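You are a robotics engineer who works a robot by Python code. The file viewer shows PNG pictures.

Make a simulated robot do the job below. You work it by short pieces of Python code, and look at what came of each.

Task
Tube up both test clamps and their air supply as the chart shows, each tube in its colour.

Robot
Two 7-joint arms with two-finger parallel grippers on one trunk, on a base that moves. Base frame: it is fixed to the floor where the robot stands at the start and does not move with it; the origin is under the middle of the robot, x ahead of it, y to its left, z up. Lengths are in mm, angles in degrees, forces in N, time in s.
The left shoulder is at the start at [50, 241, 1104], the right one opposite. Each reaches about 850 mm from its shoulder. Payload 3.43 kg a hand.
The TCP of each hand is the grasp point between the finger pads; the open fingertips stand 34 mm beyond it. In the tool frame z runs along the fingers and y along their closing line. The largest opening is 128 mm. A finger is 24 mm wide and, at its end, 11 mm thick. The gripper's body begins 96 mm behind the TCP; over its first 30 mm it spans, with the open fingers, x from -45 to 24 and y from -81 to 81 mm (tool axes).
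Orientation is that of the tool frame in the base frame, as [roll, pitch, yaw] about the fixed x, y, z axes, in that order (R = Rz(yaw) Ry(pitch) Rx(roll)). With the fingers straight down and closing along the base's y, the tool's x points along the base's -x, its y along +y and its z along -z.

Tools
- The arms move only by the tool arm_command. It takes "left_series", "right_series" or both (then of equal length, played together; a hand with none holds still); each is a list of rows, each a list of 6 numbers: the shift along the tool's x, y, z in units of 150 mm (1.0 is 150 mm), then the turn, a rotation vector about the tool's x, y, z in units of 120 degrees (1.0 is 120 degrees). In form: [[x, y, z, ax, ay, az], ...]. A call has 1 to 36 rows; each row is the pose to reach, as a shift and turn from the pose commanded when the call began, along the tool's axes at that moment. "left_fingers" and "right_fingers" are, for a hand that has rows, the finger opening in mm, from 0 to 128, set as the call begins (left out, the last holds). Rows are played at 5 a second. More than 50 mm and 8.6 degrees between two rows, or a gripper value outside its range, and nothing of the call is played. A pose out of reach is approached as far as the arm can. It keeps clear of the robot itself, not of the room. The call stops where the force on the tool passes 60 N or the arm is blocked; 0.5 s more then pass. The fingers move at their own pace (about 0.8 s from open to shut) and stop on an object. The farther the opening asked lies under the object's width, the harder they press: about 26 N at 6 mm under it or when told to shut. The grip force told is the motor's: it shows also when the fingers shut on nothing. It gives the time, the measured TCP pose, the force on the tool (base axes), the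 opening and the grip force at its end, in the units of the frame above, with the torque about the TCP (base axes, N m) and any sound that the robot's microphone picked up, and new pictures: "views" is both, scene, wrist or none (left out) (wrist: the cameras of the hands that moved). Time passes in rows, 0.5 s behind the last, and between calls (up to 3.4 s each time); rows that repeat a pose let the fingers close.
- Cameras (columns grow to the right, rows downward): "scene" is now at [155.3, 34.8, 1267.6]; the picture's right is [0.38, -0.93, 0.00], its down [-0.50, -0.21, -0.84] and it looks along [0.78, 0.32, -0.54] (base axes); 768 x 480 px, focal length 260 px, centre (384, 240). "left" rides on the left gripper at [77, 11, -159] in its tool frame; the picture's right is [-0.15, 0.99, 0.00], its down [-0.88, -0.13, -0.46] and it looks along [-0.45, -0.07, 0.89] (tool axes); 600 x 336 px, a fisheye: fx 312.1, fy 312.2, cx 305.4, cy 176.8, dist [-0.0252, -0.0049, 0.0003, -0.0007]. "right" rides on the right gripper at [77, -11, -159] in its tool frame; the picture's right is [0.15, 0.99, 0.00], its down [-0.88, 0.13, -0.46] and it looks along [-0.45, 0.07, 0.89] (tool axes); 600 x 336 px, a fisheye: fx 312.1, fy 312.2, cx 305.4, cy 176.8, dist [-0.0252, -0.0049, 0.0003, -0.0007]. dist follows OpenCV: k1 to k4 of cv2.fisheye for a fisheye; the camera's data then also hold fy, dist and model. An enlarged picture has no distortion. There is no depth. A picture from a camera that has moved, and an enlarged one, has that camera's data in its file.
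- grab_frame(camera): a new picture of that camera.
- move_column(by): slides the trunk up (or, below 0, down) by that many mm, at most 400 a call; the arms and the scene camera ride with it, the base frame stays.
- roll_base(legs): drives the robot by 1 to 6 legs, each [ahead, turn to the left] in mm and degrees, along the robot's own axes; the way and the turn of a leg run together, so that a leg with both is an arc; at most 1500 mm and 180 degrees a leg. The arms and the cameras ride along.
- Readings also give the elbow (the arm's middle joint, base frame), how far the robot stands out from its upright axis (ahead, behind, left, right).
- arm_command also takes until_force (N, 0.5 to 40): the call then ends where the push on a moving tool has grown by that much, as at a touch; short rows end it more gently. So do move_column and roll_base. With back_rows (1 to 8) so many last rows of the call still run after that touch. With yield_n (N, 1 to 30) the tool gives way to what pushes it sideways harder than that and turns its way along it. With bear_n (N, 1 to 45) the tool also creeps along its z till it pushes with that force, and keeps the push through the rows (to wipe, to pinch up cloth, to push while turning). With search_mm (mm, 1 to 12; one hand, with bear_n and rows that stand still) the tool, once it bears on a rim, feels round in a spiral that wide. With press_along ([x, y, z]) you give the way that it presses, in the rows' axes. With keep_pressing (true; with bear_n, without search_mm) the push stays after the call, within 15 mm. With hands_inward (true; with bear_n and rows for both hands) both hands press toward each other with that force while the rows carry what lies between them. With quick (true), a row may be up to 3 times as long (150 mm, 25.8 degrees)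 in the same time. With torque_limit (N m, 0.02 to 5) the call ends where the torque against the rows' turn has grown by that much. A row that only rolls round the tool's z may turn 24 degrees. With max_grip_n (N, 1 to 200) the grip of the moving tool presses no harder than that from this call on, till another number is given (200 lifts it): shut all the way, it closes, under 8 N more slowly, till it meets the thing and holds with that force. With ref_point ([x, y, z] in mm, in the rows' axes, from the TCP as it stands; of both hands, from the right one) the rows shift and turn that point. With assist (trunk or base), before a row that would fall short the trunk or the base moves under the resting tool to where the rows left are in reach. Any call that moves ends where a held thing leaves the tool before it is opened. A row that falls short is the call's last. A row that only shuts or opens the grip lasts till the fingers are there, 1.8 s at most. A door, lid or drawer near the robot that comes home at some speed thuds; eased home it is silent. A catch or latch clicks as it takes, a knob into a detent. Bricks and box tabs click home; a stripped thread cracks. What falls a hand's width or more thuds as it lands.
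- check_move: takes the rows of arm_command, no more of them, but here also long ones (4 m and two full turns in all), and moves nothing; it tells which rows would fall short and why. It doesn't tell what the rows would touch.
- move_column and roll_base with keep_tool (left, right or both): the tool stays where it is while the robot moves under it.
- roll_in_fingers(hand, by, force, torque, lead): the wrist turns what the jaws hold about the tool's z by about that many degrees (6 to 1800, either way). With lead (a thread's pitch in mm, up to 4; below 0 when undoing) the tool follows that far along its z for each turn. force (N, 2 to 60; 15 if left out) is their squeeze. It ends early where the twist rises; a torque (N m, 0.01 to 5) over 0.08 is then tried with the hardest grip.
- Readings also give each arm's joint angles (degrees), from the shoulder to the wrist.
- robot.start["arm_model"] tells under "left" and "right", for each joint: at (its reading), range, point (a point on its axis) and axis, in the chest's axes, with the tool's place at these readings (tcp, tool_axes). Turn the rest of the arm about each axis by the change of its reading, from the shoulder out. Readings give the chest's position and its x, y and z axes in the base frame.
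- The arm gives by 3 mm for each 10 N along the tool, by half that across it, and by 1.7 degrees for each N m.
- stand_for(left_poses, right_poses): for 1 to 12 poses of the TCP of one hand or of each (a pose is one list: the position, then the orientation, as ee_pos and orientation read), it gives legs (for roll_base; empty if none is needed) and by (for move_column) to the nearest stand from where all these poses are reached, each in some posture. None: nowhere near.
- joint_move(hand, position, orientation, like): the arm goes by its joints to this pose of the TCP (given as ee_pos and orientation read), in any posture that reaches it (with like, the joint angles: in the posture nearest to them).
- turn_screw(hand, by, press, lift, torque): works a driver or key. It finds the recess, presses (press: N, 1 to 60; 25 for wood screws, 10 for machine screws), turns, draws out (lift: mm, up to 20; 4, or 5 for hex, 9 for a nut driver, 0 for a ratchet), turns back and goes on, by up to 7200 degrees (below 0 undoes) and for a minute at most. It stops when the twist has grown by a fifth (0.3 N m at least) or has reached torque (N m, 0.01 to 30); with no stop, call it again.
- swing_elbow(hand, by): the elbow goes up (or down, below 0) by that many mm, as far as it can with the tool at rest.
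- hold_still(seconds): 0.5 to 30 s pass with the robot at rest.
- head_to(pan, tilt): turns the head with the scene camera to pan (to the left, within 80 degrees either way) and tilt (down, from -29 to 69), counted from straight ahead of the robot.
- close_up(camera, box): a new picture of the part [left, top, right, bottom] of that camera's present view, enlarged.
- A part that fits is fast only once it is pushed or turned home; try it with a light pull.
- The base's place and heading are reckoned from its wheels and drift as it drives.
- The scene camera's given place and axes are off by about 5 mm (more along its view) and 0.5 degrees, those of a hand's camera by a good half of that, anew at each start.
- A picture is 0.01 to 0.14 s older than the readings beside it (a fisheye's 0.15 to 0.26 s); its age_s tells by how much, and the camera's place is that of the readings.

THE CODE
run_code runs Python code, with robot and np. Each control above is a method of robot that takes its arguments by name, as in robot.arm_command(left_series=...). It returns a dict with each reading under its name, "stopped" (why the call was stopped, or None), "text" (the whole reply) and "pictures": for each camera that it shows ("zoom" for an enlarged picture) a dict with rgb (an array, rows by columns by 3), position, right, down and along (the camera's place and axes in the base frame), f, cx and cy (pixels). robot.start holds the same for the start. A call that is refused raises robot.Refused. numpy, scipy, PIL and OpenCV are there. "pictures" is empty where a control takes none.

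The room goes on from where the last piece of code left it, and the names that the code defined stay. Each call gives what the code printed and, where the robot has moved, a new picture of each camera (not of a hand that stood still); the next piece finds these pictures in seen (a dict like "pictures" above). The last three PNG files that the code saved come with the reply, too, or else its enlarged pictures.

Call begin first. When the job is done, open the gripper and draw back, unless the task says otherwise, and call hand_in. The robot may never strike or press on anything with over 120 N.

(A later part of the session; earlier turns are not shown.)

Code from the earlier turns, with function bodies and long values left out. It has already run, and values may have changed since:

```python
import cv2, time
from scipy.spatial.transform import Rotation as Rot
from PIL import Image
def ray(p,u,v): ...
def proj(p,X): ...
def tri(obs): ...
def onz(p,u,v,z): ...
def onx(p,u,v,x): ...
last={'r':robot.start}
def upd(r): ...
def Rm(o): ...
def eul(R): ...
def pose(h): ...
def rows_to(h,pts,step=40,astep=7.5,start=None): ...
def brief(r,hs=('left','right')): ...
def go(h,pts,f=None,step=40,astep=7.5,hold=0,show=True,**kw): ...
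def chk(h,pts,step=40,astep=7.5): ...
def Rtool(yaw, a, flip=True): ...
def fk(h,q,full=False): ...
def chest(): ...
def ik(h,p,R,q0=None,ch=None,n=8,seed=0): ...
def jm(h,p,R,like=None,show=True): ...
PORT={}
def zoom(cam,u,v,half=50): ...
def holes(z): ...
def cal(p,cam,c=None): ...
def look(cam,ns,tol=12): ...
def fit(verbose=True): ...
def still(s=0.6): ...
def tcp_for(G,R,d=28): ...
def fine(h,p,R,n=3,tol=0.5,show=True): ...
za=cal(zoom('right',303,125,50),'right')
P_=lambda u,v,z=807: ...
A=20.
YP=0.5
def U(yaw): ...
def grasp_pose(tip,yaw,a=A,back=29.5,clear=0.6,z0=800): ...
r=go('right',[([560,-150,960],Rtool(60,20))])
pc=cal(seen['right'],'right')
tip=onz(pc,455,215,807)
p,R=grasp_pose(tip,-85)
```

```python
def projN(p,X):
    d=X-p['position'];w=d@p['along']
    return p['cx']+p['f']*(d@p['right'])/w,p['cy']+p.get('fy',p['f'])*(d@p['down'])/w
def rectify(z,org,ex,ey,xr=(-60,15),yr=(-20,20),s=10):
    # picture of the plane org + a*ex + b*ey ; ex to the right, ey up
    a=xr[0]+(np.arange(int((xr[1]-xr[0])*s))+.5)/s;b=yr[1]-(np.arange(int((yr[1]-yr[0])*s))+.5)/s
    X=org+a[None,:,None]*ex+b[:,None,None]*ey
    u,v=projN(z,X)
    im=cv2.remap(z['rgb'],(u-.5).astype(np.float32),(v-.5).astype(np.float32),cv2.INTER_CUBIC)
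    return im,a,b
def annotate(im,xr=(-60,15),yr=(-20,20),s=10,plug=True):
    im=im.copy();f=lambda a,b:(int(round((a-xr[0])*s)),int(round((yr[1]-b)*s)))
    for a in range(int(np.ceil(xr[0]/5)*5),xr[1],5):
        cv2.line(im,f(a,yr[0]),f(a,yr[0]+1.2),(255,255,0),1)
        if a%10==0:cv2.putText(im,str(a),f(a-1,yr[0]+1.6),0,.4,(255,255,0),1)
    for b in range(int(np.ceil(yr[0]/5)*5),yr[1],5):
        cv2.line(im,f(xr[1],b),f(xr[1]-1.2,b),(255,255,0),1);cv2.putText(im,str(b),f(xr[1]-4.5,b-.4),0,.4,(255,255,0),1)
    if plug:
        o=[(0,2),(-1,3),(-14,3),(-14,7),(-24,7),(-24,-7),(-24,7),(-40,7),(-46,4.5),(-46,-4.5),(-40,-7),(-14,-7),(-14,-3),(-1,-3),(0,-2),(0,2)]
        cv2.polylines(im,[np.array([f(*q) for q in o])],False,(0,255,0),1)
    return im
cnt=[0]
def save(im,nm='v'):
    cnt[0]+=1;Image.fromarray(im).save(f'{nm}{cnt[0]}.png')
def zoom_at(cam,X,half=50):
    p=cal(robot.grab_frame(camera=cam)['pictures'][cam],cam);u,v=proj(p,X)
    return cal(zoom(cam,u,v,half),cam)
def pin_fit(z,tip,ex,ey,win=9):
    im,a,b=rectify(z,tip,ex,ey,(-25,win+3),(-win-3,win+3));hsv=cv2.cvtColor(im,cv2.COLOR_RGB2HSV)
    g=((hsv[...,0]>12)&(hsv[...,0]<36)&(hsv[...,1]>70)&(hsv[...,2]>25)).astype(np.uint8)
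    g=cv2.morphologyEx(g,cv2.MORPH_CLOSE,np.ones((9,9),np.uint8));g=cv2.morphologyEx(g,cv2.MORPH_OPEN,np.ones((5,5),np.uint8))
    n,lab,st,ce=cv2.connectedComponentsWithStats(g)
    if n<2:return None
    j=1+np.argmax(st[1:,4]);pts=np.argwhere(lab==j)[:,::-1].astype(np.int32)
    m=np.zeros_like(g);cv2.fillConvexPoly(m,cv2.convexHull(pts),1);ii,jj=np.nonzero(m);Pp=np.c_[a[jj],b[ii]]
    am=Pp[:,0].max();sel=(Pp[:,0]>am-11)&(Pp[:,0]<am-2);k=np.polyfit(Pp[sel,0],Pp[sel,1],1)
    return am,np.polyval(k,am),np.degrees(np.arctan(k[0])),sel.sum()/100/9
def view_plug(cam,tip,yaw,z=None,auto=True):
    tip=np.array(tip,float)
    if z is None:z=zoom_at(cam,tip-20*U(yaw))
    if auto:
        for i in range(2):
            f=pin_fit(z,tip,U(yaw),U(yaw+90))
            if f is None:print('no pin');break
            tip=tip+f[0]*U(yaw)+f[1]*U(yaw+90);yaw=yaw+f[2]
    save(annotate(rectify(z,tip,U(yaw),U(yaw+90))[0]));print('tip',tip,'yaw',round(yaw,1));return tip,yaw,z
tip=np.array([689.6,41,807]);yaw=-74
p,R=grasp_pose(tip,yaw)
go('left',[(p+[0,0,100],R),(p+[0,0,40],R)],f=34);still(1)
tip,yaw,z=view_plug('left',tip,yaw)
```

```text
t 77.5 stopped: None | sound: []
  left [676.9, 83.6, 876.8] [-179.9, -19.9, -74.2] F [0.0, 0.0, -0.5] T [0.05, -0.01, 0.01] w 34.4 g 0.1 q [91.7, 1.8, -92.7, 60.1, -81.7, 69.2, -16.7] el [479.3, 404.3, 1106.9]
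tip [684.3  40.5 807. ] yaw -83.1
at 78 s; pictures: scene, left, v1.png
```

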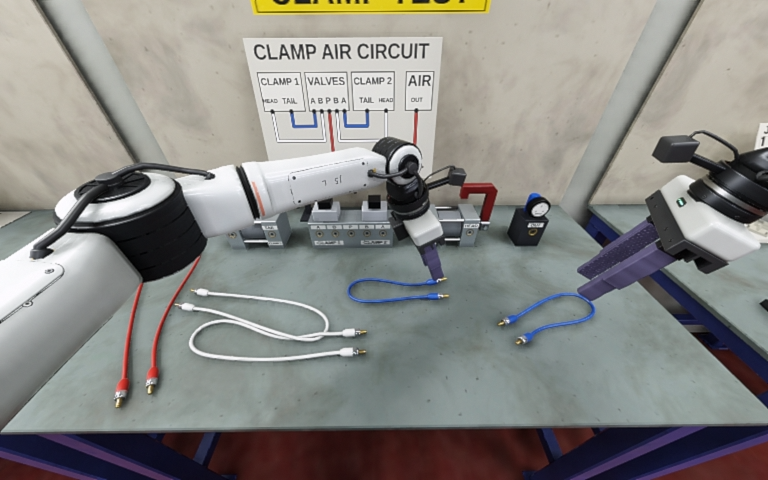

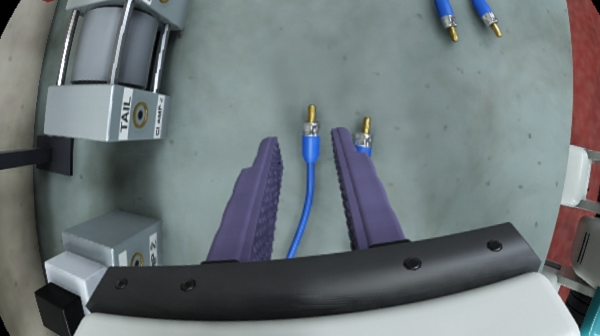

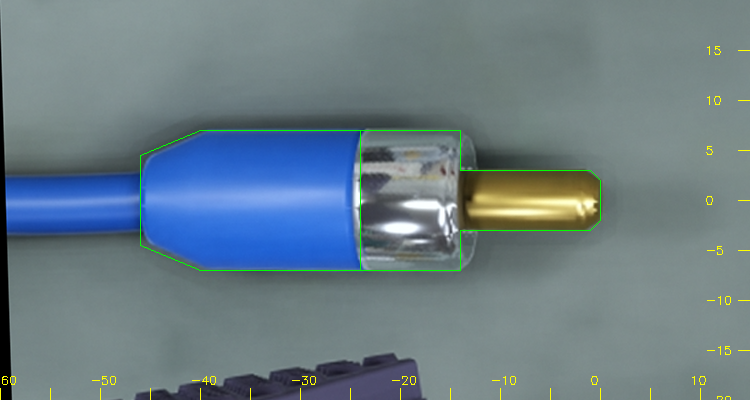

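```python
def fingers(h,w,n=4,**kw):
    r=upd(robot.arm_command(**{h+'_series':[[0.]*6]*n,h+'_fingers':w},**kw));brief(r,(h,));return r
def pick_down(h,tip,yaw,w=28,a=A,z0=800,back=29.5):
    p,R=grasp_pose(tip,yaw,a=a,z0=z0,back=back)
    go(h,[(p+[0,0,22],R)],f=w,show=False);fine(h,p+[0,0,22],R,n=2,tol=0.7)
    r=go(h,[(p,R)],step=4,until_force=4,hold=1);still(.5);print('err',pose(h)[0]-p)
    return p,R
HELD={}
def note_held(h,tip,yaw):
    p,R=pose(h);t=R.T@(tip-p);t[1]=0;ax=R.T@U(yaw);ax[1]=0;HELD[h]=(t,ax/np.linalg.norm(ax));print('held',t,ax*100)
def held_world(h):
    p,R=pose(h);t,ax=HELD[h];return p+R@t,R@ax,R[:,1]
p,R=pick_down('left',tip,yaw)
r=fingers('left',0,6)
tip2,yaw2,z=view_plug('left',tip,yaw)
note_held('left',tip2,yaw2);print(pose('left')[1].T@(tip2-pose('left')[0]))
```

```text
t 82.0 stopped: None | sound: []
  left [679.2, 81.0, 856.3] [179.9, -20.0, -83.1] F [-0.4, 0.0, -0.9] T [0.01, -0.02, 0.01] w 28.4 g 0.1 q [88.9, -0.6, -91.6, 53.5, -79.8, 70.7, -30.7] el [478.8, 394.1, 1086.2]
   err [-0.2 -0.3 -2.4]
t 83.4 stopped: None | sound: []
  left [681.8, 82.9, 838.0] [179.9, -20.0, -83.1] F [0.6, 0.2, -0.2] T [-0.03, -0.03, 0.0] w 28.4 g 0.1 q [87.0, -1.1, -92.3, 52.4, -80.5, 69.2, -31.6] el [479.9, 392.8, 1077.3]
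err [2.2 1.4 1.4]
t 85.7 stopped: None | sound: []
  left [681.6, 82.7, 838.2] [179.9, -20.0, -83.1] F [0.0, -0.1, 0.3] T [0.01, 0.04, 0.0] w 13.1 g 26.4 q [87.0, -1.0, -92.3, 52.4, -80.5, 69.2, -31.6] el [479.9, 392.8, 1077.3]
tip [687.   41.8 807. ] yaw -83.1
held [28.1  0.  43.4] [94.   0.  34.2]
[28.1 -0.5 43.4]
at 86 s; pictures: scene, left, v2.png
```

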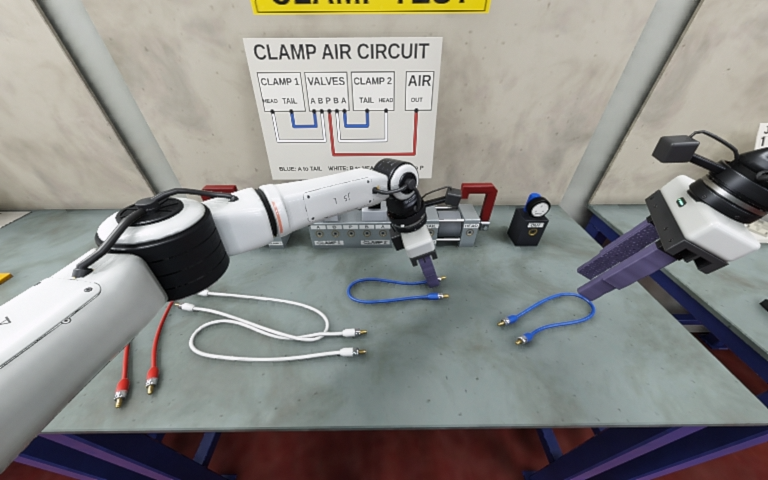

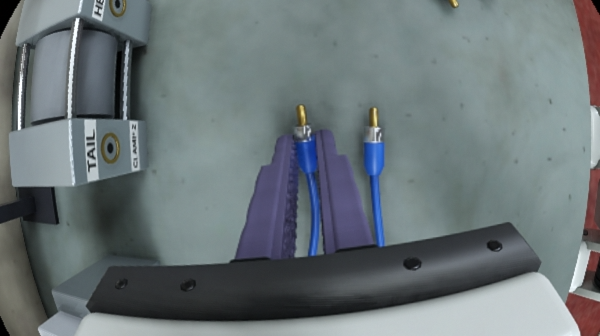

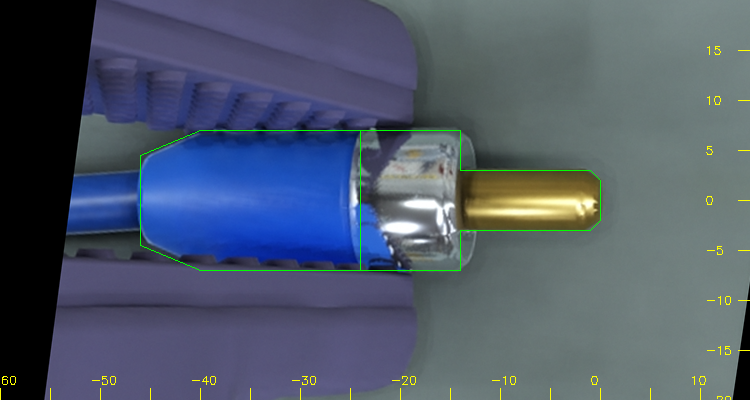

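```python
def pose_for(h,tip,yaw,pitch=0,roll=0):
    # TCP pose that puts the held plug's tip at tip with its axis along yaw (pitch up)
    t,ax=HELD[h];y=np.array([0,1.,0]);y=y-ax*(ax@y);y/=np.linalg.norm(y)
    Bt=np.column_stack([ax,y,np.cross(ax,y)])
    W=Rot.from_euler('ZYX',[yaw,-pitch,roll],degrees=True).as_matrix()@np.diag([1,-1,-1.])
    R=W@Bt.T;return np.array(tip,float)-R@t,R
p0,R0=pose('left')
pts=[(p0+[0,0,30],R0),pose_for('left',[700,70,870],-65),pose_for('left',[740,200,875],-15),pose_for('left',[755,330,875],10)]
chk('left',pts,step=22)
r=go('left',pts,step=22,astep=5)
```

```text
every row is in reach
t 90.7 stopped: None | sound: []
  left [714.5, 321.7, 906.8] [-179.6, -20.3, 9.9] F [0.2, 0.7, -1.2] T [-0.01, -0.01, -0.03] w 13.1 g 26.1 q [104.0, 26.9, -105.2, 84.5, -95.8, 75.1, 69.0] el [448.7, 538.5, 1161.2]
at 91 s; pictures: scene, left
```

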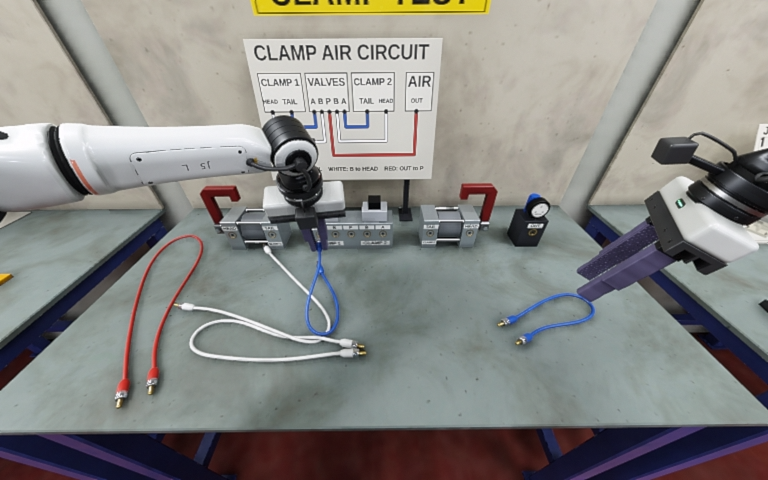

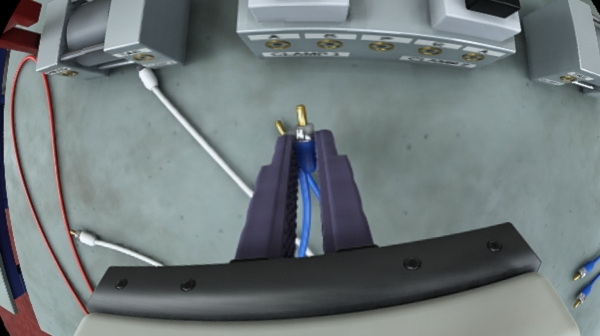

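```python
z=robot.close_up(camera='scene',box=[210,220,420,370])['pictures']['zoom']
z=robot.close_up(camera='left',box=[220,80,400,260])['pictures']['zoom']
```

```text
at 91 s; pictures: 174_zoom.png, 175_zoom.png
```

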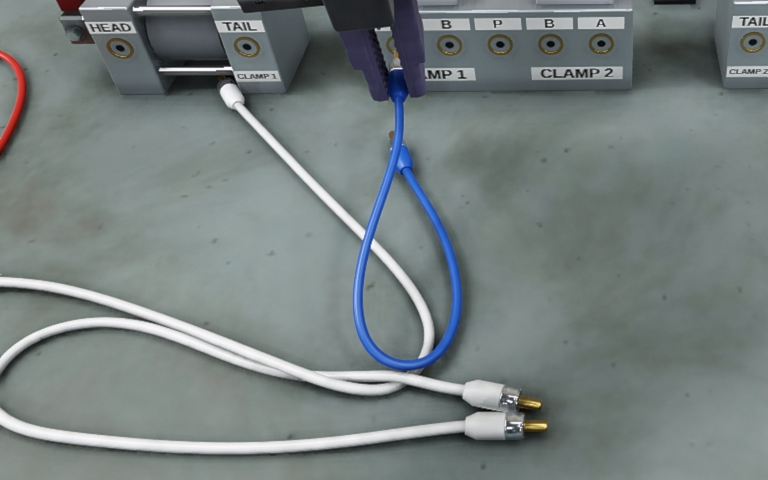

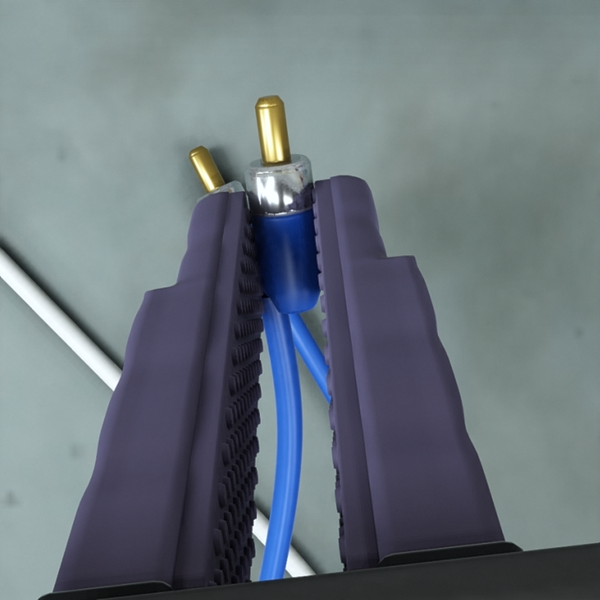

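```python
pts=[pose_for('left',[755,325,940],5),pose_for('left',[750,90,940],-5),pose_for('left',[750,80,860],-5),pose_for('left',[765,183,855],0)]
chk('left',pts,step=22)
r=go('left',pts,step=20,astep=5)
z=robot.close_up(camera='scene',box=[300,210,480,330])['pictures']['zoom']
```

```text
every row is in reach
t 96.6 stopped: None | sound: []
  left [723.5, 182.6, 887.1] [179.5, -20.1, 0.0] F [0.6, 0.0, 0.6] T [-0.02, 0.0, -0.01] w 13.1 g 26.1 q [99.8, 6.2, -104.7, 68.1, -93.7, 71.4, 64.0] el [476.8, 431.3, 1148.8]
at 97 s; pictures: scene, left, 178_zoom.png
```

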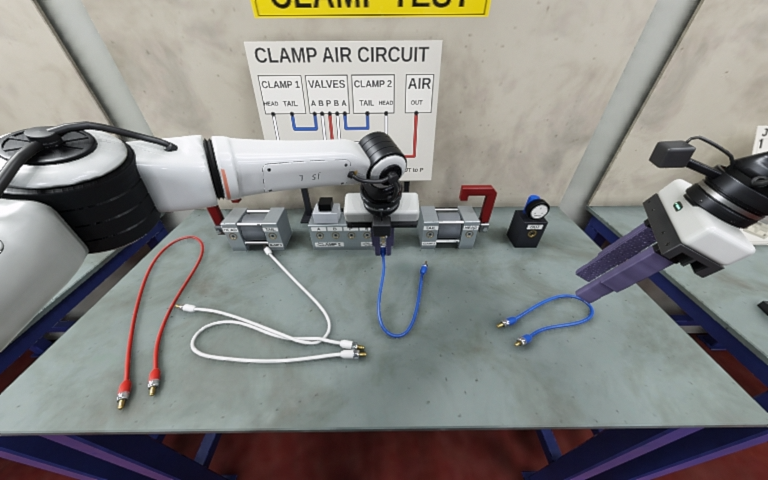

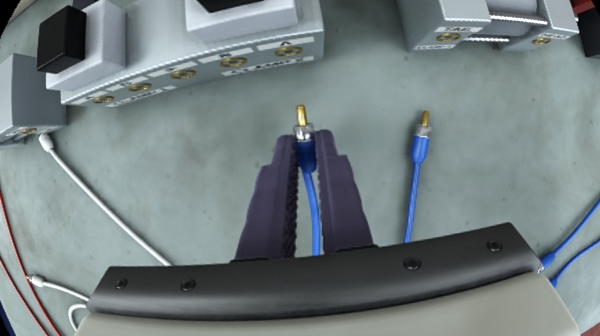

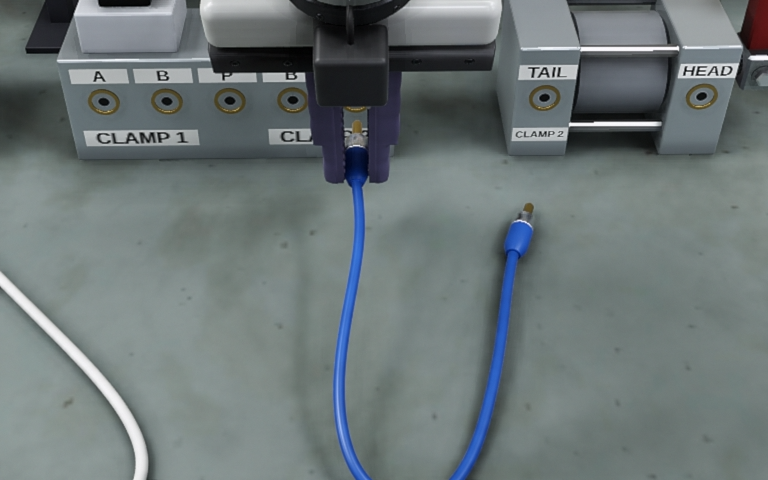

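```python
Robs=Rtool(68,65);pobs=[690,-10,895]
chk('right',[([660,-60,940],Rtool(68,50)),(pobs,Robs)])
go('right',[([660,-60,940],Rtool(68,50)),(pobs,Robs)],f=100)
p,R=pose_for('left',PORT['A2']-12*U(YP),YP)
go('left',[(p,R)],step=8,hold=1);fine('left',p,R)
print(held_world('left'))
def sideview(h,o,port=None):
    tip,ax,y=held_world(h);up=np.cross(ax,-y)
    z=zoom_at(o,tip-5*ax);save(annotate(rectify(z,tip,ax,up,(-45,30))[0],(-45,30)));return z
def topview(h):
    tip,ax,y=held_world(h)
    z=zoom_at(h,tip-12*ax);save(annotate(rectify(z,tip,ax,-y,(-50,25))[0],(-50,25)));return z
zs=sideview('left','right');zt=topview('left')
```

```text
every row is in reach
t 98.6 stopped: None | sound: []
  right [693.5, -10.2, 896.2] [179.9, -65.1, 68.0] F [-0.6, 0.5, 0.1] T [0.04, -0.01, 0.02] w 100.1 g 0.1 q [79.4, 58.4, -93.8, 83.9, -27.0, 41.0, -81.7] el [342.3, -320.1, 1066.6]
t 99.8 stopped: None | sound: []
  left [750.7, 182.4, 880.9] [-179.8, -19.9, 0.4] F [0.0, 0.3, -0.5] T [0.0, 0.0, 0.04] w 13.1 g 26.3 q [97.7, 2.3, -104.5, 58.0, -92.9, 71.3, 58.3] el [475.7, 409.1, 1140.6]
t 103.5 stopped: None | sound: []
  left [752.4, 180.7, 882.6] [-179.8, -20.1, 0.4] F [0.2, -0.1, -0.7] T [-0.02, -0.01, 0.0] w 13.1 g 26.0 q [97.6, 1.9, -104.4, 57.1, -92.9, 71.2, 57.8] el [480.4, 408.7, 1135.9]
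   err [ 0.8 -2.2  1.5]
(array([793.8, 181.1, 851.5]), array([1., 0., 0.]), array([ 0., -1., -0.]))
at 103 s; pictures: scene, right, left, v3.png, v4.png
```

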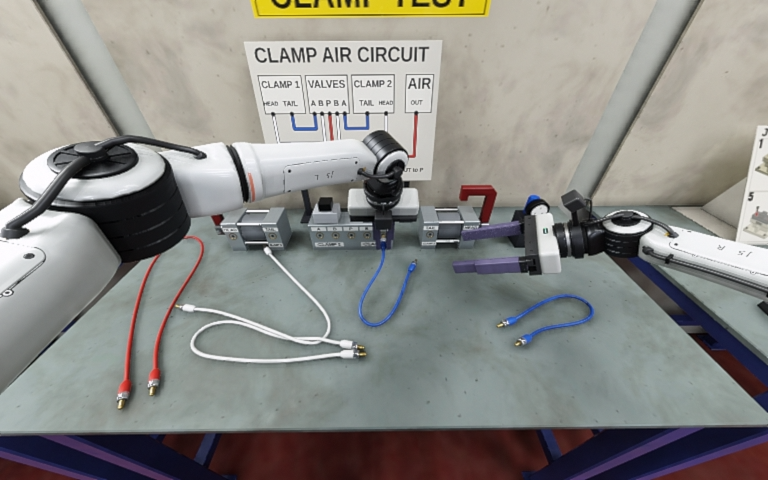

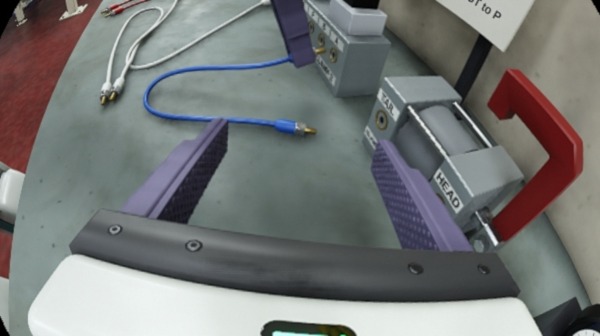

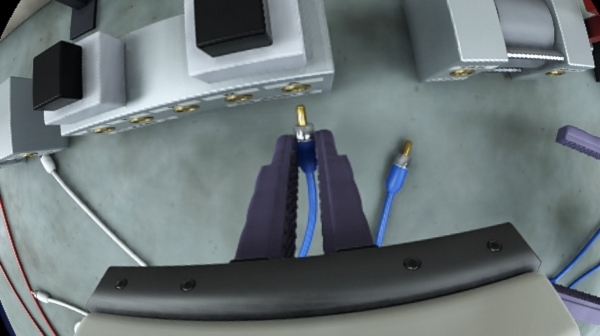

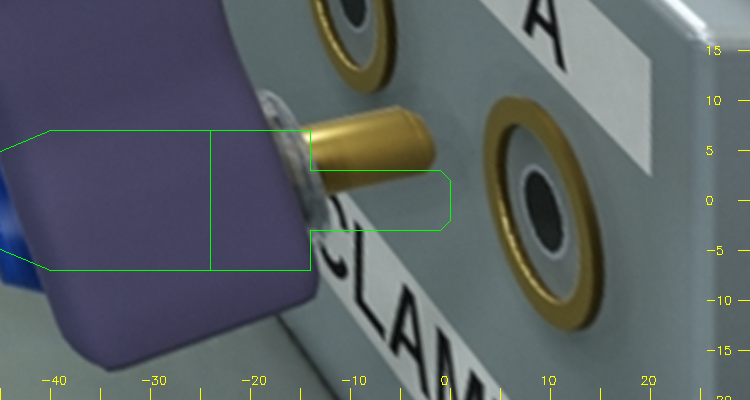

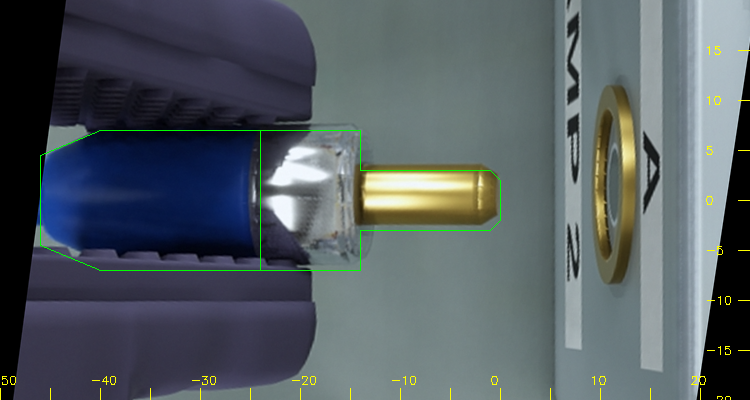

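```python
still(8);brief(last['r'],('left',));zs=sideview('left','right')
def step(h,d,n=2,**kw):
    p,R=pose(h);v=R.T@np.array(d,float)/150
    return upd(robot.arm_command(**{h+'_series':[[float(x) for x in v]+[0.,0.,0.]]*n},**kw))
pa=pose('left')[0]
for d in ([0,0,0],[0,1,0],[0,1,0],[0,1,0],[0,-1,0],[0,-1,0],[0,-1,0],[0,0,-1],[0,0,-1],[0,0,-1],[0,0,1],[0,0,1],[0,0,1],[0,0,0]):
    r=step('left',d);print(d,pose('left')[0]-pa,r['chest position'],r['left_orientation'],r['robot x, y, heading'])
```

```text
t 111.5 stopped: None | sound: []
  left [752.5, 180.7, 882.6] [-179.8, -20.1, 0.4] F [-0.7, 0.1, 0.5] T [-0.03, 0.02, 0.0] w 13.1 g 26.2 q [97.6, 1.9, -104.4, 57.0, -92.9, 71.2, 57.8] el [480.4, 408.7, 1135.9]
[0, 0, 0] [0. 0. 0.] [118.9, 176.4, 1101.8] [-179.8, -20.1, 0.4] [119.1, 177.7, -0.4]
[0, 1, 0] [-0.7  1.5 -2.3] [118.9, 176.4, 1101.8] [-179.8, -20.1, 0.4] [119.1, 177.7, -0.4]
[0, 1, 0] [-0.4  2.9 -1.6] [118.9, 176.4, 1101.8] [-179.8, -20.1, 0.4] [119.1, 177.7, -0.4]
[0, 1, 0] [ 0.2  2.5 -1.8] [118.9, 176.4, 1101.8] [-179.8, -20.1, 0.4] [119.1, 177.7, -0.4]
[0, -1, 0] [ 0.   2.7 -1. ] [118.9, 176.4, 1101.8] [-179.8, -20.1, 0.4] [119.1, 177.7, -0.4]
[0, -1, 0] [-0.6  1.1 -2.3] [118.9, 176.4, 1101.8] [-179.8, -20.1, 0.4] [119.1, 177.7, -0.4]
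[0, -1, 0] [-0.7  1.1 -2.3] [118.9, 176.4, 1101.8] [-179.8, -20.1, 0.4] [119.1, 177.7, -0.4]
[0, 0, -1] [-0.1  0.7 -2.8] [118.9, 176.4, 1101.8] [-179.8, -20.1, 0.4] [119.1, 177.7, -0.4]
[0, 0, -1] [ 1.2  0.  -4.4] [118.9, 176.4, 1101.8] [-179.8, -20.1, 0.4] [119.1, 177.7, -0.4]
[0, 0, -1] [ 1.1  0.  -4.3] [118.9, 176.4, 1101.8] [-179.8, -20.1, 0.4] [119.1, 177.7, -0.4]
[0, 0, 1] [-0.1 -0.2 -2.8] [118.9, 176.4, 1101.8] [-179.8, -20.1, 0.4] [119.1, 177.7, -0.4]
[0, 0, 1] [ 1.1  1.1 -2.2] [118.8, 176.4, 1101.8] [-179.8, -20.1, 0.4] [119.1, 177.7, -0.4]
[0, 0, 1] [-0.4  2.1 -1.1] [118.9, 176.4, 1101.8] [-179.8, -20.1, 0.4] [119.1, 177.7, -0.4]
[0, 0, 0] [-0.4  2.1 -1.1] [118.9, 176.4, 1101.8] [-179.8, -20.1, 0.4] [119.1, 177.7, -0.4]
at 119 s; pictures: scene, v5.png
```

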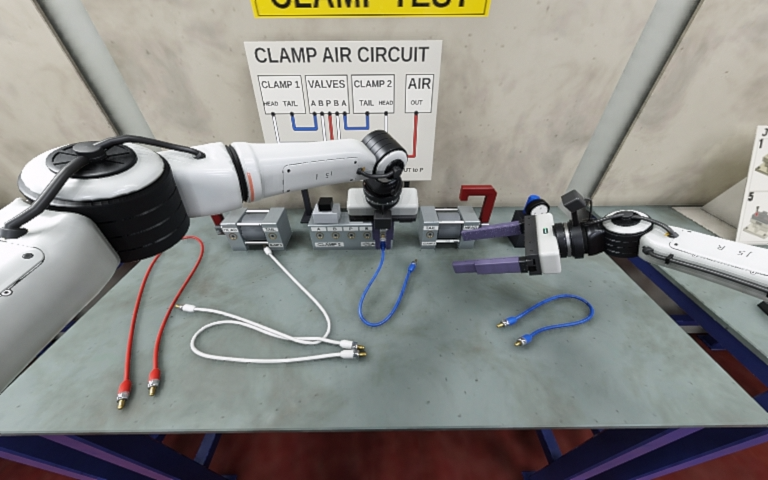

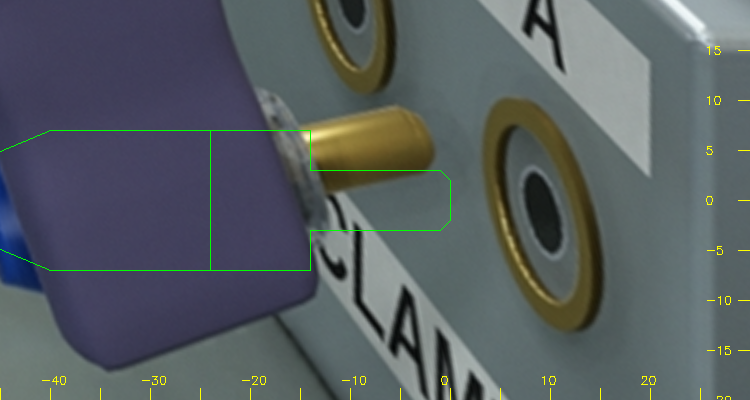

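```python
CMD={}
def resync(h): CMD[h]=pose(h)
resync('left');resync('right');CMD['left']=(pa+[0,0.5,-1.8],CMD['left'][1])
def go(h,pts,f=None,step=40,astep=7.5,hold=1,show=True,gain=0.3,**kw):
    rows=rows_to(h,pts,step,astep,start=CMD[h]); rows+= [rows[-1]]*hold
    a={h+'_series':rows}
    if f is not None:a[h+'_fingers']=f
    r=upd(robot.arm_command(**a,**kw))
    pe,Re=CMD[h]
    for p,R in pts:
        pe=pe if p is None else np.array(p,float);Re=Re if R is None else R
    pm,Rmm=pose(h)
    if r['stopped'] or np.linalg.norm(pm-pe)>6 or 'bear_n' in kw or 'yield_n' in kw: CMD[h]=(pm,Rmm)
    else: CMD[h]=(pe+gain*(pm-pe),Re@Rot.from_rotvec(gain*Rot.from_matrix(Re.T@Rmm).as_rotvec()).as_matrix())
    if show or r['stopped']: brief(r,(h,));print('   err',pm-pe)
    return r
def fine(h,p,R,n=5,tol=0.7,show=True,ax=None):
    for i in range(n):
        e=pose(h)[0]-p
        if ax is not None:e=e-ax*(e@ax)
        if np.linalg.norm(e)<tol:break
        go(h,[(p+np.random.randn(3)*0.05,R)],show=False,gain=0.4)
    if show:brief(last['r'],(h,));print('   fine err',pose(h)[0]-p,i)
def jm(h,p,R,like=None,show=True):
    kw={} if like is None else {'like':[float(x) for x in like]}
    r=upd(robot.joint_move(hand=h,position=[float(x) for x in p],orientation=[float(x) for x in eul(R)],**kw))
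    still(.6);resync(h)
    if show: brief(last['r'],(h,))
    return r
def set_axis(h,zs,zt,side,top):
    # side: two (a,b) points of the axis in the side picture; top: (a of tip, b of tip, b at a=-40)
    tip,ax,y=held_world(h);up=np.cross(ax,-y)
    s1,s2=[tip+a*ax+b*up for a,b in side];cs=zs['position'];ns=np.cross(s1-cs,s2-cs);ns/=np.linalg.norm(ns)
    t1=tip+top[0]*ax-top[1]*y;t2=tip-40*ax-top[2]*y;ct=zt['position']
    X=[ct+(t-ct)*((cs-ct)@ns)/((t-ct)@ns) for t in (t1,t2)]
    d=X[0]-X[1];d/=np.linalg.norm(d);p,R=pose(h);HELD[h]=(R.T@(X[0]-p),R.T@d)
    print('tip',X[0],'pitch',np.degrees(np.arcsin(d[2])).round(1),'yaw',np.degrees(np.arctan2(d[1],d[0])).round(1),'held',HELD[h][0],HELD[h][1]*100)
zs=sideview('left','right');zt=topview('left')
H0=HELD['left']
set_axis('left',zs,zt,[(-44,-2.5),(-3.7,6.2)],(0,0.5,0.5))
for pit in (0,3,6):
    p,R=pose_for('left',PORT['A2']+15*U(YP),YP,pit);o=ik('left',p,R,q0=last['r']['left_joint angles'],n=0)[0];print(pit,eul(R),o[1],o[3]);chk('left',[(p,R)],step=10)
```

```text
tip [792.7 183.4 857.1] pitch 12.7 yaw -0.2 held [29.8 -0.2 36.9] [99.2  1.1 12.9]
0 [180.   -7.4   1.1] 11.795547168420551 [ 91.7 -17.9 -95.1   7.6 -87.8  81.1  27. ]
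left hand would fall short: row 4 (row 4: the arm is stretched; short by 10.0 mm and 3.0 degrees; no clear posture reaches the last pose from here; it does with the base 100.0 mm ahead and 0.0 to the left; it does with the tool turned by [1.0, -30.0, 0.0] degrees about the base axes; with assist the robot looks for a place from which the rows are in reach)
3 [180.  -10.4   1.1] 4.187092529545408 [ 91.1 -18.3 -90.4   7.8 -94.   80.6  27.8]
left hand would fall short: row 4 (row 4: the arm is stretched; short by 5.0 mm and 1.0 degrees; no clear posture reaches the last pose from here; it does with the base 100.0 mm ahead and 0.0 to the left; it does with the tool turned by [0.0, -15.0, 0.0] degrees about the base axes; with assist the robot looks for a place from which the rows are in reach)
6 [179.9 -13.4   1.1] 0.03661313497768623 [ 91.1 -11.3 -92.1  23.1 -95.3  79.2  36.4]
every row is in reach
at 119 s; pictures: scene, v6.png, v7.png
```

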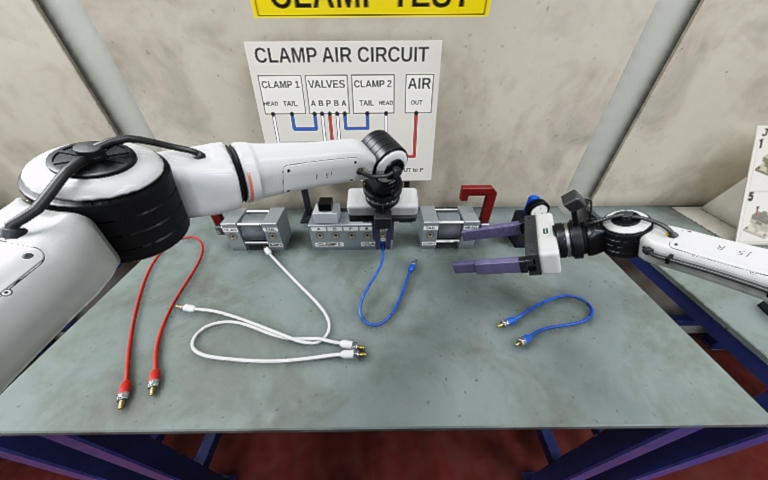

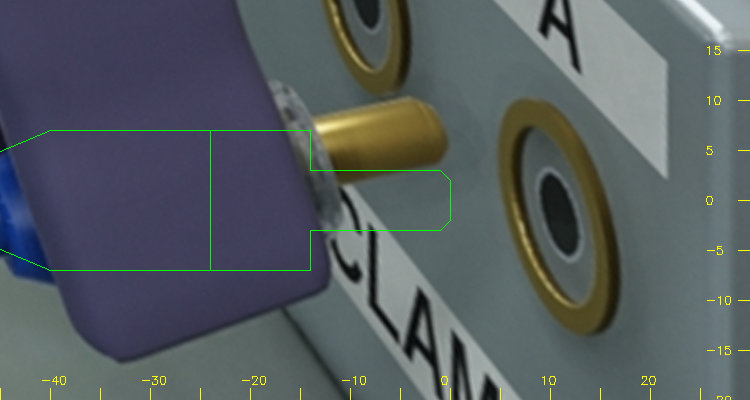

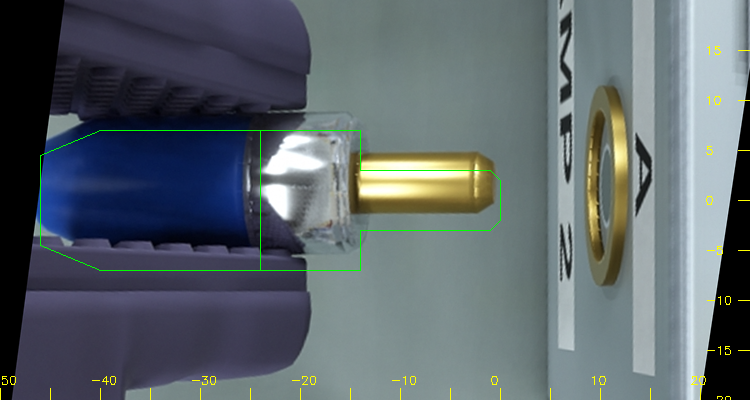

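```python
def camintool(h,pic):
    p,R=pose(h);C=np.column_stack([pic['right'],pic['down'],pic['along']]);return R.T@(pic['position']-p),R.T@C
np.set_printoptions(precision=2)
print(pose('left')[0],zt['position'])
for i in range(2):
    pic=robot.grab_frame(camera='left')['pictures']['left'];print('before',pose('left')[0],camintool('left',pic)[0],pic['position'])
    still(.5);pic=robot.grab_frame(camera='left')['pictures']['left'];print('after',pose('left')[0],camintool('left',pic)[0],pic['position'])
def portoff(h,n):
    z=zoom_at(h,PORT[n]);return z
for i in range(4):
    r=step('left',[0,(-1)**i,0],n=3,views='wrist');pic=r['pictures']['left'];print('move',pose('left')[0],camintool('left',pic)[0],pic['position'])
    pic=robot.grab_frame(camera='left')['pictures']['left'];print('   grab',pic['position'])
    still(.5);pic=robot.grab_frame(camera='left')['pictures']['left'];print('   still',pose('left')[0],camintool('left',pic)[0],pic['position'],last['r']['left_joint angles'])
```

```text
[752.1 182.8 881.5] [ 770.74  172.66 1058.92]
before [752.1 182.8 881.5] [  77.26   10.37 -159.29] [ 770.   172.  1057.6]
after [752.1 182.7 881.5] [  77.22   10.27 -159.19] [ 770.   172.  1057.5]
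before [752.1 182.7 881.5] [  77.22   10.27 -159.19] [ 770.   172.  1057.5]
after [752.1 182.8 881.5] [  77.22   10.37 -159.19] [ 770.   172.  1057.5]
move [751.8 182.4 882. ] [  76.31    9.77 -158.14] [ 769.2  172.2 1056.7]
   grab [ 769.3  172.2 1056.7]
   still [751.9 182.4 882. ] [  76.31    9.77 -158.14] [ 769.3  172.2 1056.7] [97.6, 2.2, -104.4, 57.5, -93.0, 71.3, 57.9]
move [752.  181.9 881.9] [  76.4     9.77 -158.11] [ 769.5  171.7 1056.6]
   grab [ 769.5  171.7 1056.6]
   still [752.  181.9 882. ] [  76.37    9.77 -158.01] [ 769.5  171.7 1056.6] [97.6, 2.1, -104.4, 57.4, -93.0, 71.3, 57.9]
move [751.3 181.5 881. ] [  77.7     9.78 -158.16] [ 770.   171.3 1056.2]
   grab [ 770.   171.3 1056.2]
   still [751.3 181.5 881.1] [  77.8     9.78 -158.13] [ 770.1  171.3 1056.3] [97.6, 2.3, -104.4, 57.5, -93.0, 71.2, 57.9]
move [751.1 182.  882.2] [  78.72   12.09 -157.8 ] [ 770.9  169.5 1057.4]
   grab [ 770.9  169.5 1057.4]
   still [751.1 182.  882.2] [  78.72   12.09 -157.8 ] [ 770.9  169.5 1057.4] [97.7, 2.1, -104.3, 57.3, -93.0, 71.3, 57.8]
at 125 s; pictures: scene
```

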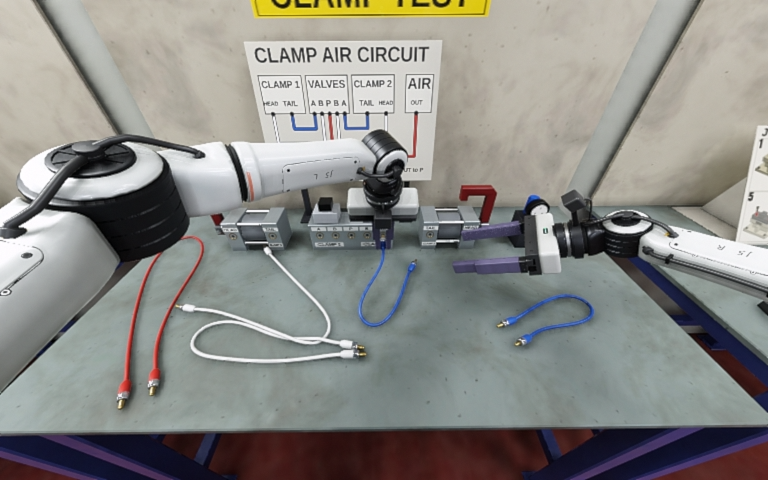

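```python
np.set_printoptions(precision=1)
CMD['left']=(np.array([751.7,182.1,881.6]),CMD['left'][1])
def go(h,pts,f=None,step=40,astep=7.5,hold=1,show=True,gain=0.15,**kw):
    rows=rows_to(h,pts,step,astep,start=CMD[h]); rows+= [rows[-1]]*hold
    a={h+'_series':rows}
    if f is not None:a[h+'_fingers']=f
    r=upd(robot.arm_command(**a,**kw))
    pe,Re=CMD[h]
    for p,R in pts:
        pe=pe if p is None else np.array(p,float);Re=Re if R is None else R
    pm,Rmm=pose(h)
    if r['stopped'] or np.linalg.norm(pm-pe)>8 or 'bear_n' in kw or 'yield_n' in kw: CMD[h]=(pm,Rmm)
    else: CMD[h]=(pe+gain*(pm-pe),Re@Rot.from_rotvec(gain*Rot.from_matrix(Re.T@Rmm).as_rotvec()).as_matrix())
    if show or r['stopped']: brief(r,(h,));print('   err',pm-pe)
    return r
def rel(h,d,**kw):
    kw.setdefault('gain',0);return go(h,[(CMD[h][0]+np.array(d,float),None)],**kw)
p,R=grasp_pose([780,183,807],0.5,clear=0)
go('left',[(p+[0,0,40],R),(p+[0,0,12],R)],step=10)
go('left',[(p+[0,0,-3],R)],step=2,until_force=3)
fingers('left',22)
tip,yaw,z=view_plug('left',[780,183,807],0.5)
print(pose('left')[1].T@(tip-pose('left')[0]))
```

```text
t 126.1 stopped: None | sound: []
  left [739.7, 181.1, 848.9] [179.8, -19.7, 0.5] F [-0.1, 0.2, 0.1] T [0.01, -0.02, 0.01] w 13.1 g 25.9 q [95.2, 3.5, -105.8, 61.3, -95.2, 68.5, 61.5] el [480.0, 415.7, 1122.7]
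   err [ 0.8 -1.5  0.8]
t 128.2 stopped: stopped in row 8 (left hand): the force on the tool changed by as much as was asked; the commanded pose now lies on the row's line, as far along as the tool got | sound: []
  left [739.8, 181.9, 838.1] [179.8, -19.6, 0.5] F [-0.8, 0.3, -0.8] T [0.02, 0.02, -0.03] w 13.1 g 26.2 q [94.2, 3.4, -106.3, 61.1, -95.9, 67.6, 61.8] el [479.4, 414.2, 1116.1]
   err [ 0.9 -0.7  5. ]
t 129.8 stopped: None | sound: []
  left [739.5, 182.0, 838.1] [179.7, -20.1, 0.6] F [-0.9, 0.3, -1.2] T [0.02, 0.02, 0.02] w 22.0 g 0.1 q [94.3, 3.7, -106.5, 61.9, -96.4, 67.3, 62.5] el [479.7, 419.6, 1119.9]
tip [780.8 182.  807. ] yaw -0.6
[28.1  0.2 43.4]
at 130 s; pictures: scene, left, v8.png
```

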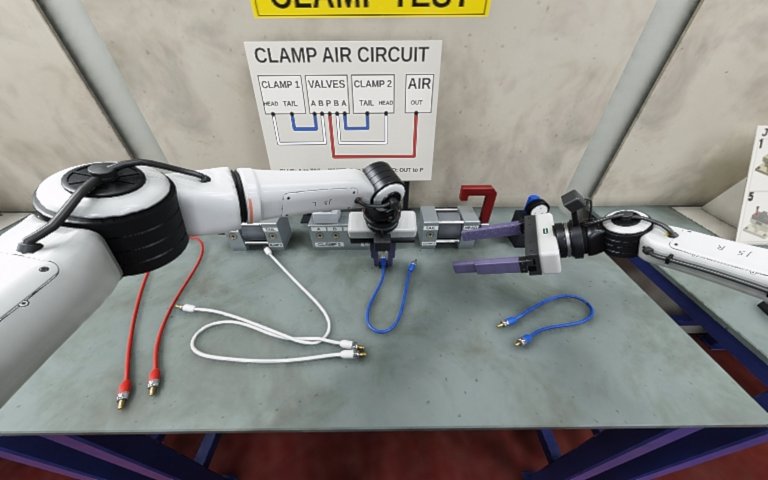

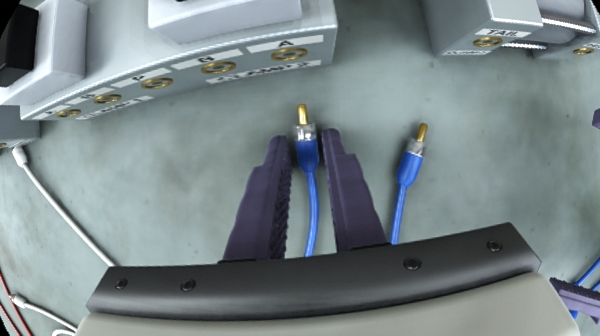

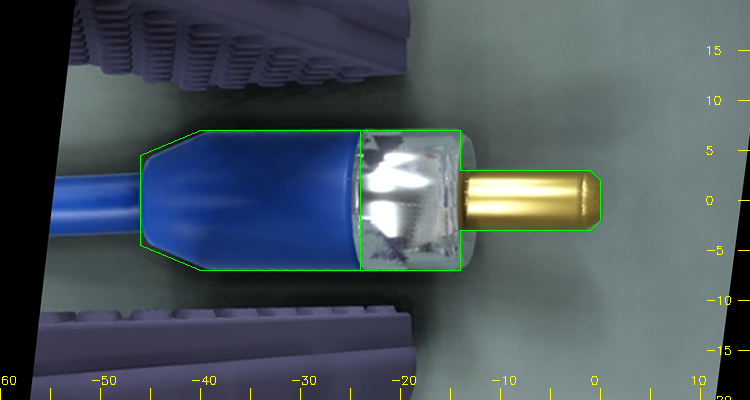

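```python
rel('left',[0.7,0,-5],step=1,until_force=3)
rel('left',[0,0,0.2],show=False)
fingers('left',0,6)
tip,yaw,z=view_plug('left',tip,yaw)
note_held('left',tip,0.5)
p,R=pose_for('left',PORT['A2']-12*U(YP),YP)
go('left',[(CMD['left'][0]+[0,0,30],None),(p,R)],step=6,hold=2)
zs=sideview('left','right');zt=topview('left')
```

```text
t 131.5 stopped: stopped in row 6 (left hand): the force on the tool changed by as much as was asked; the commanded pose now lies on the row's line, as far along as the tool got | sound: []
  left [738.9, 183.1, 836.1] [179.7, -20.2, 0.5] F [0.2, 0.0, 0.9] T [0.03, 0.0, 0.0] w 22.0 g 0.0 q [94.1, 3.6, -106.6, 61.8, -96.5, 67.2, 62.6] el [479.4, 417.1, 1118.1]
   err [-1.6  1.2  3. ]
t 133.7 stopped: None | sound: []
  left [741.1, 182.4, 836.5] [179.5, -20.1, 0.5] F [0.6, -0.3, 0.6] T [-0.02, 0.01, 0.04] w 12.7 g 26.0 q [94.1, 3.6, -106.5, 61.7, -96.5, 67.2, 62.4] el [479.4, 417.1, 1118.1]
tip [779.6 182.4 807. ] yaw 0.4
held [26.   0.  40.9] [93.9  0.  34.4]
t 136.0 stopped: None | sound: []
  left [755.5, 181.4, 879.6] [-179.8, -20.1, 0.4] F [0.3, -0.2, -0.1] T [-0.02, 0.0, -0.01] w 12.7 g 25.8 q [97.0, 1.6, -104.0, 56.1, -93.4, 71.2, 57.2] el [478.5, 405.8, 1133.5]
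   err [ 1.1 -1.5  0.2]
at 136 s; pictures: scene, left, v9.png, v10.png, v11.png
```

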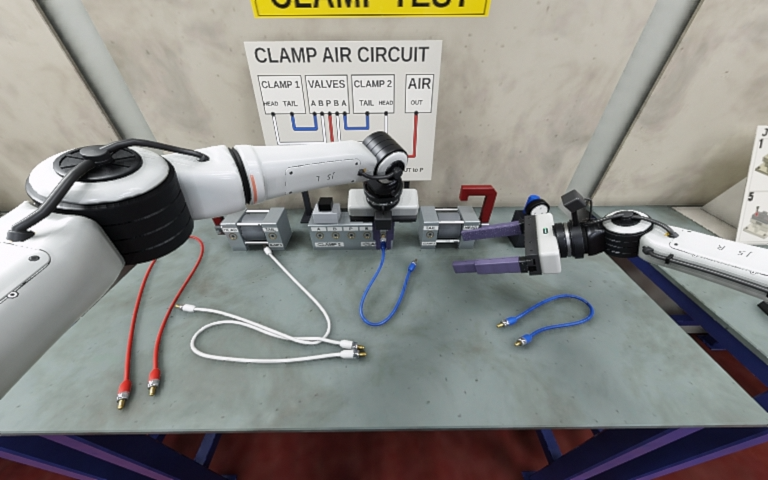

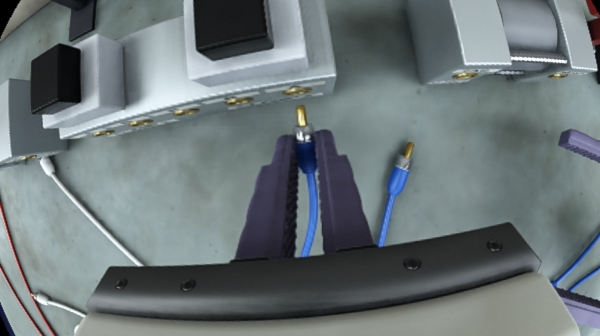

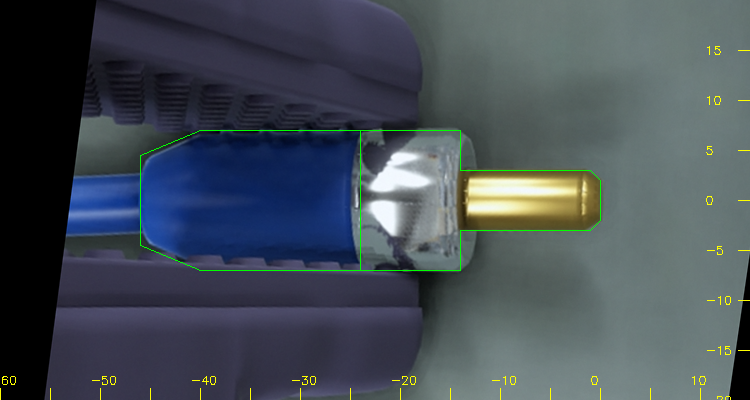

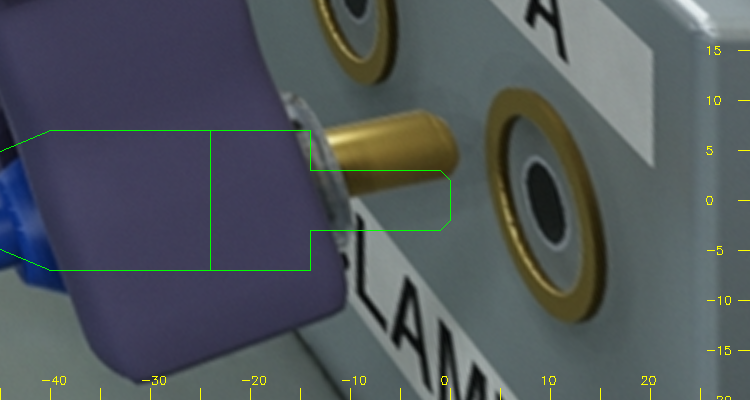

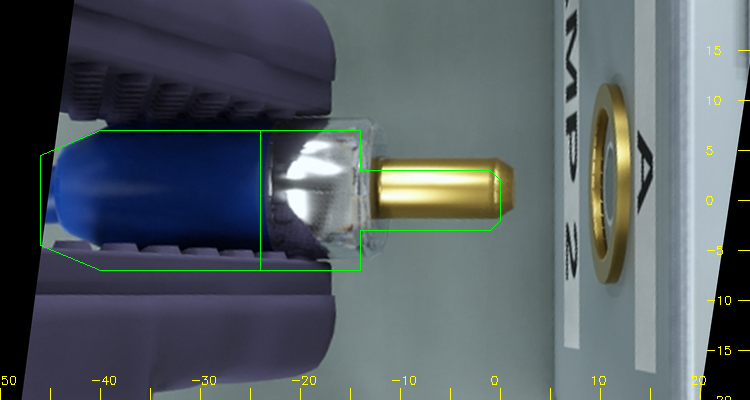

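```python
set_axis('left',zs,zt,[(-41,-2.2),(-2.2,5.9)],(1.4,1.2,1.0))
p,R=pose_for('left',PORT['A2']-10*U(YP),YP,5)
go('left',[(p,R)],step=4,astep=2,hold=2)
zs=sideview('left','right');zt=topview('left');print(held_world('left'))
z=robot.close_up(camera='right',box=[130,0,350,170])
Image.fromarray(z['pictures']['zoom']['rgb']).save('w1.png')
```

```text
tip [794.8 182.7 856. ] pitch 12.1 yaw 0.1 held [28.8 -0.9 35.7] [99.   0.6 14. ]
t 137.3 stopped: None | sound: []
  left [759.1, 180.5, 878.2] [-179.9, -12.8, 1.3] F [-0.2, -0.5, -0.5] T [0.02, 0.01, 0.0] w 12.7 g 26.0 q [94.6, -4.7, -101.2, 39.6, -87.4, 77.4, 46.2] el [476.5, 371.3, 1122.7]
   err [ 0.2 -1.4  0. ]
(array([795. , 182.3, 849.8]), array([1. , 0. , 0.1]), array([ 0., -1., -0.]))
at 137 s; pictures: scene, left, v12.png, v13.png, w1.png
```

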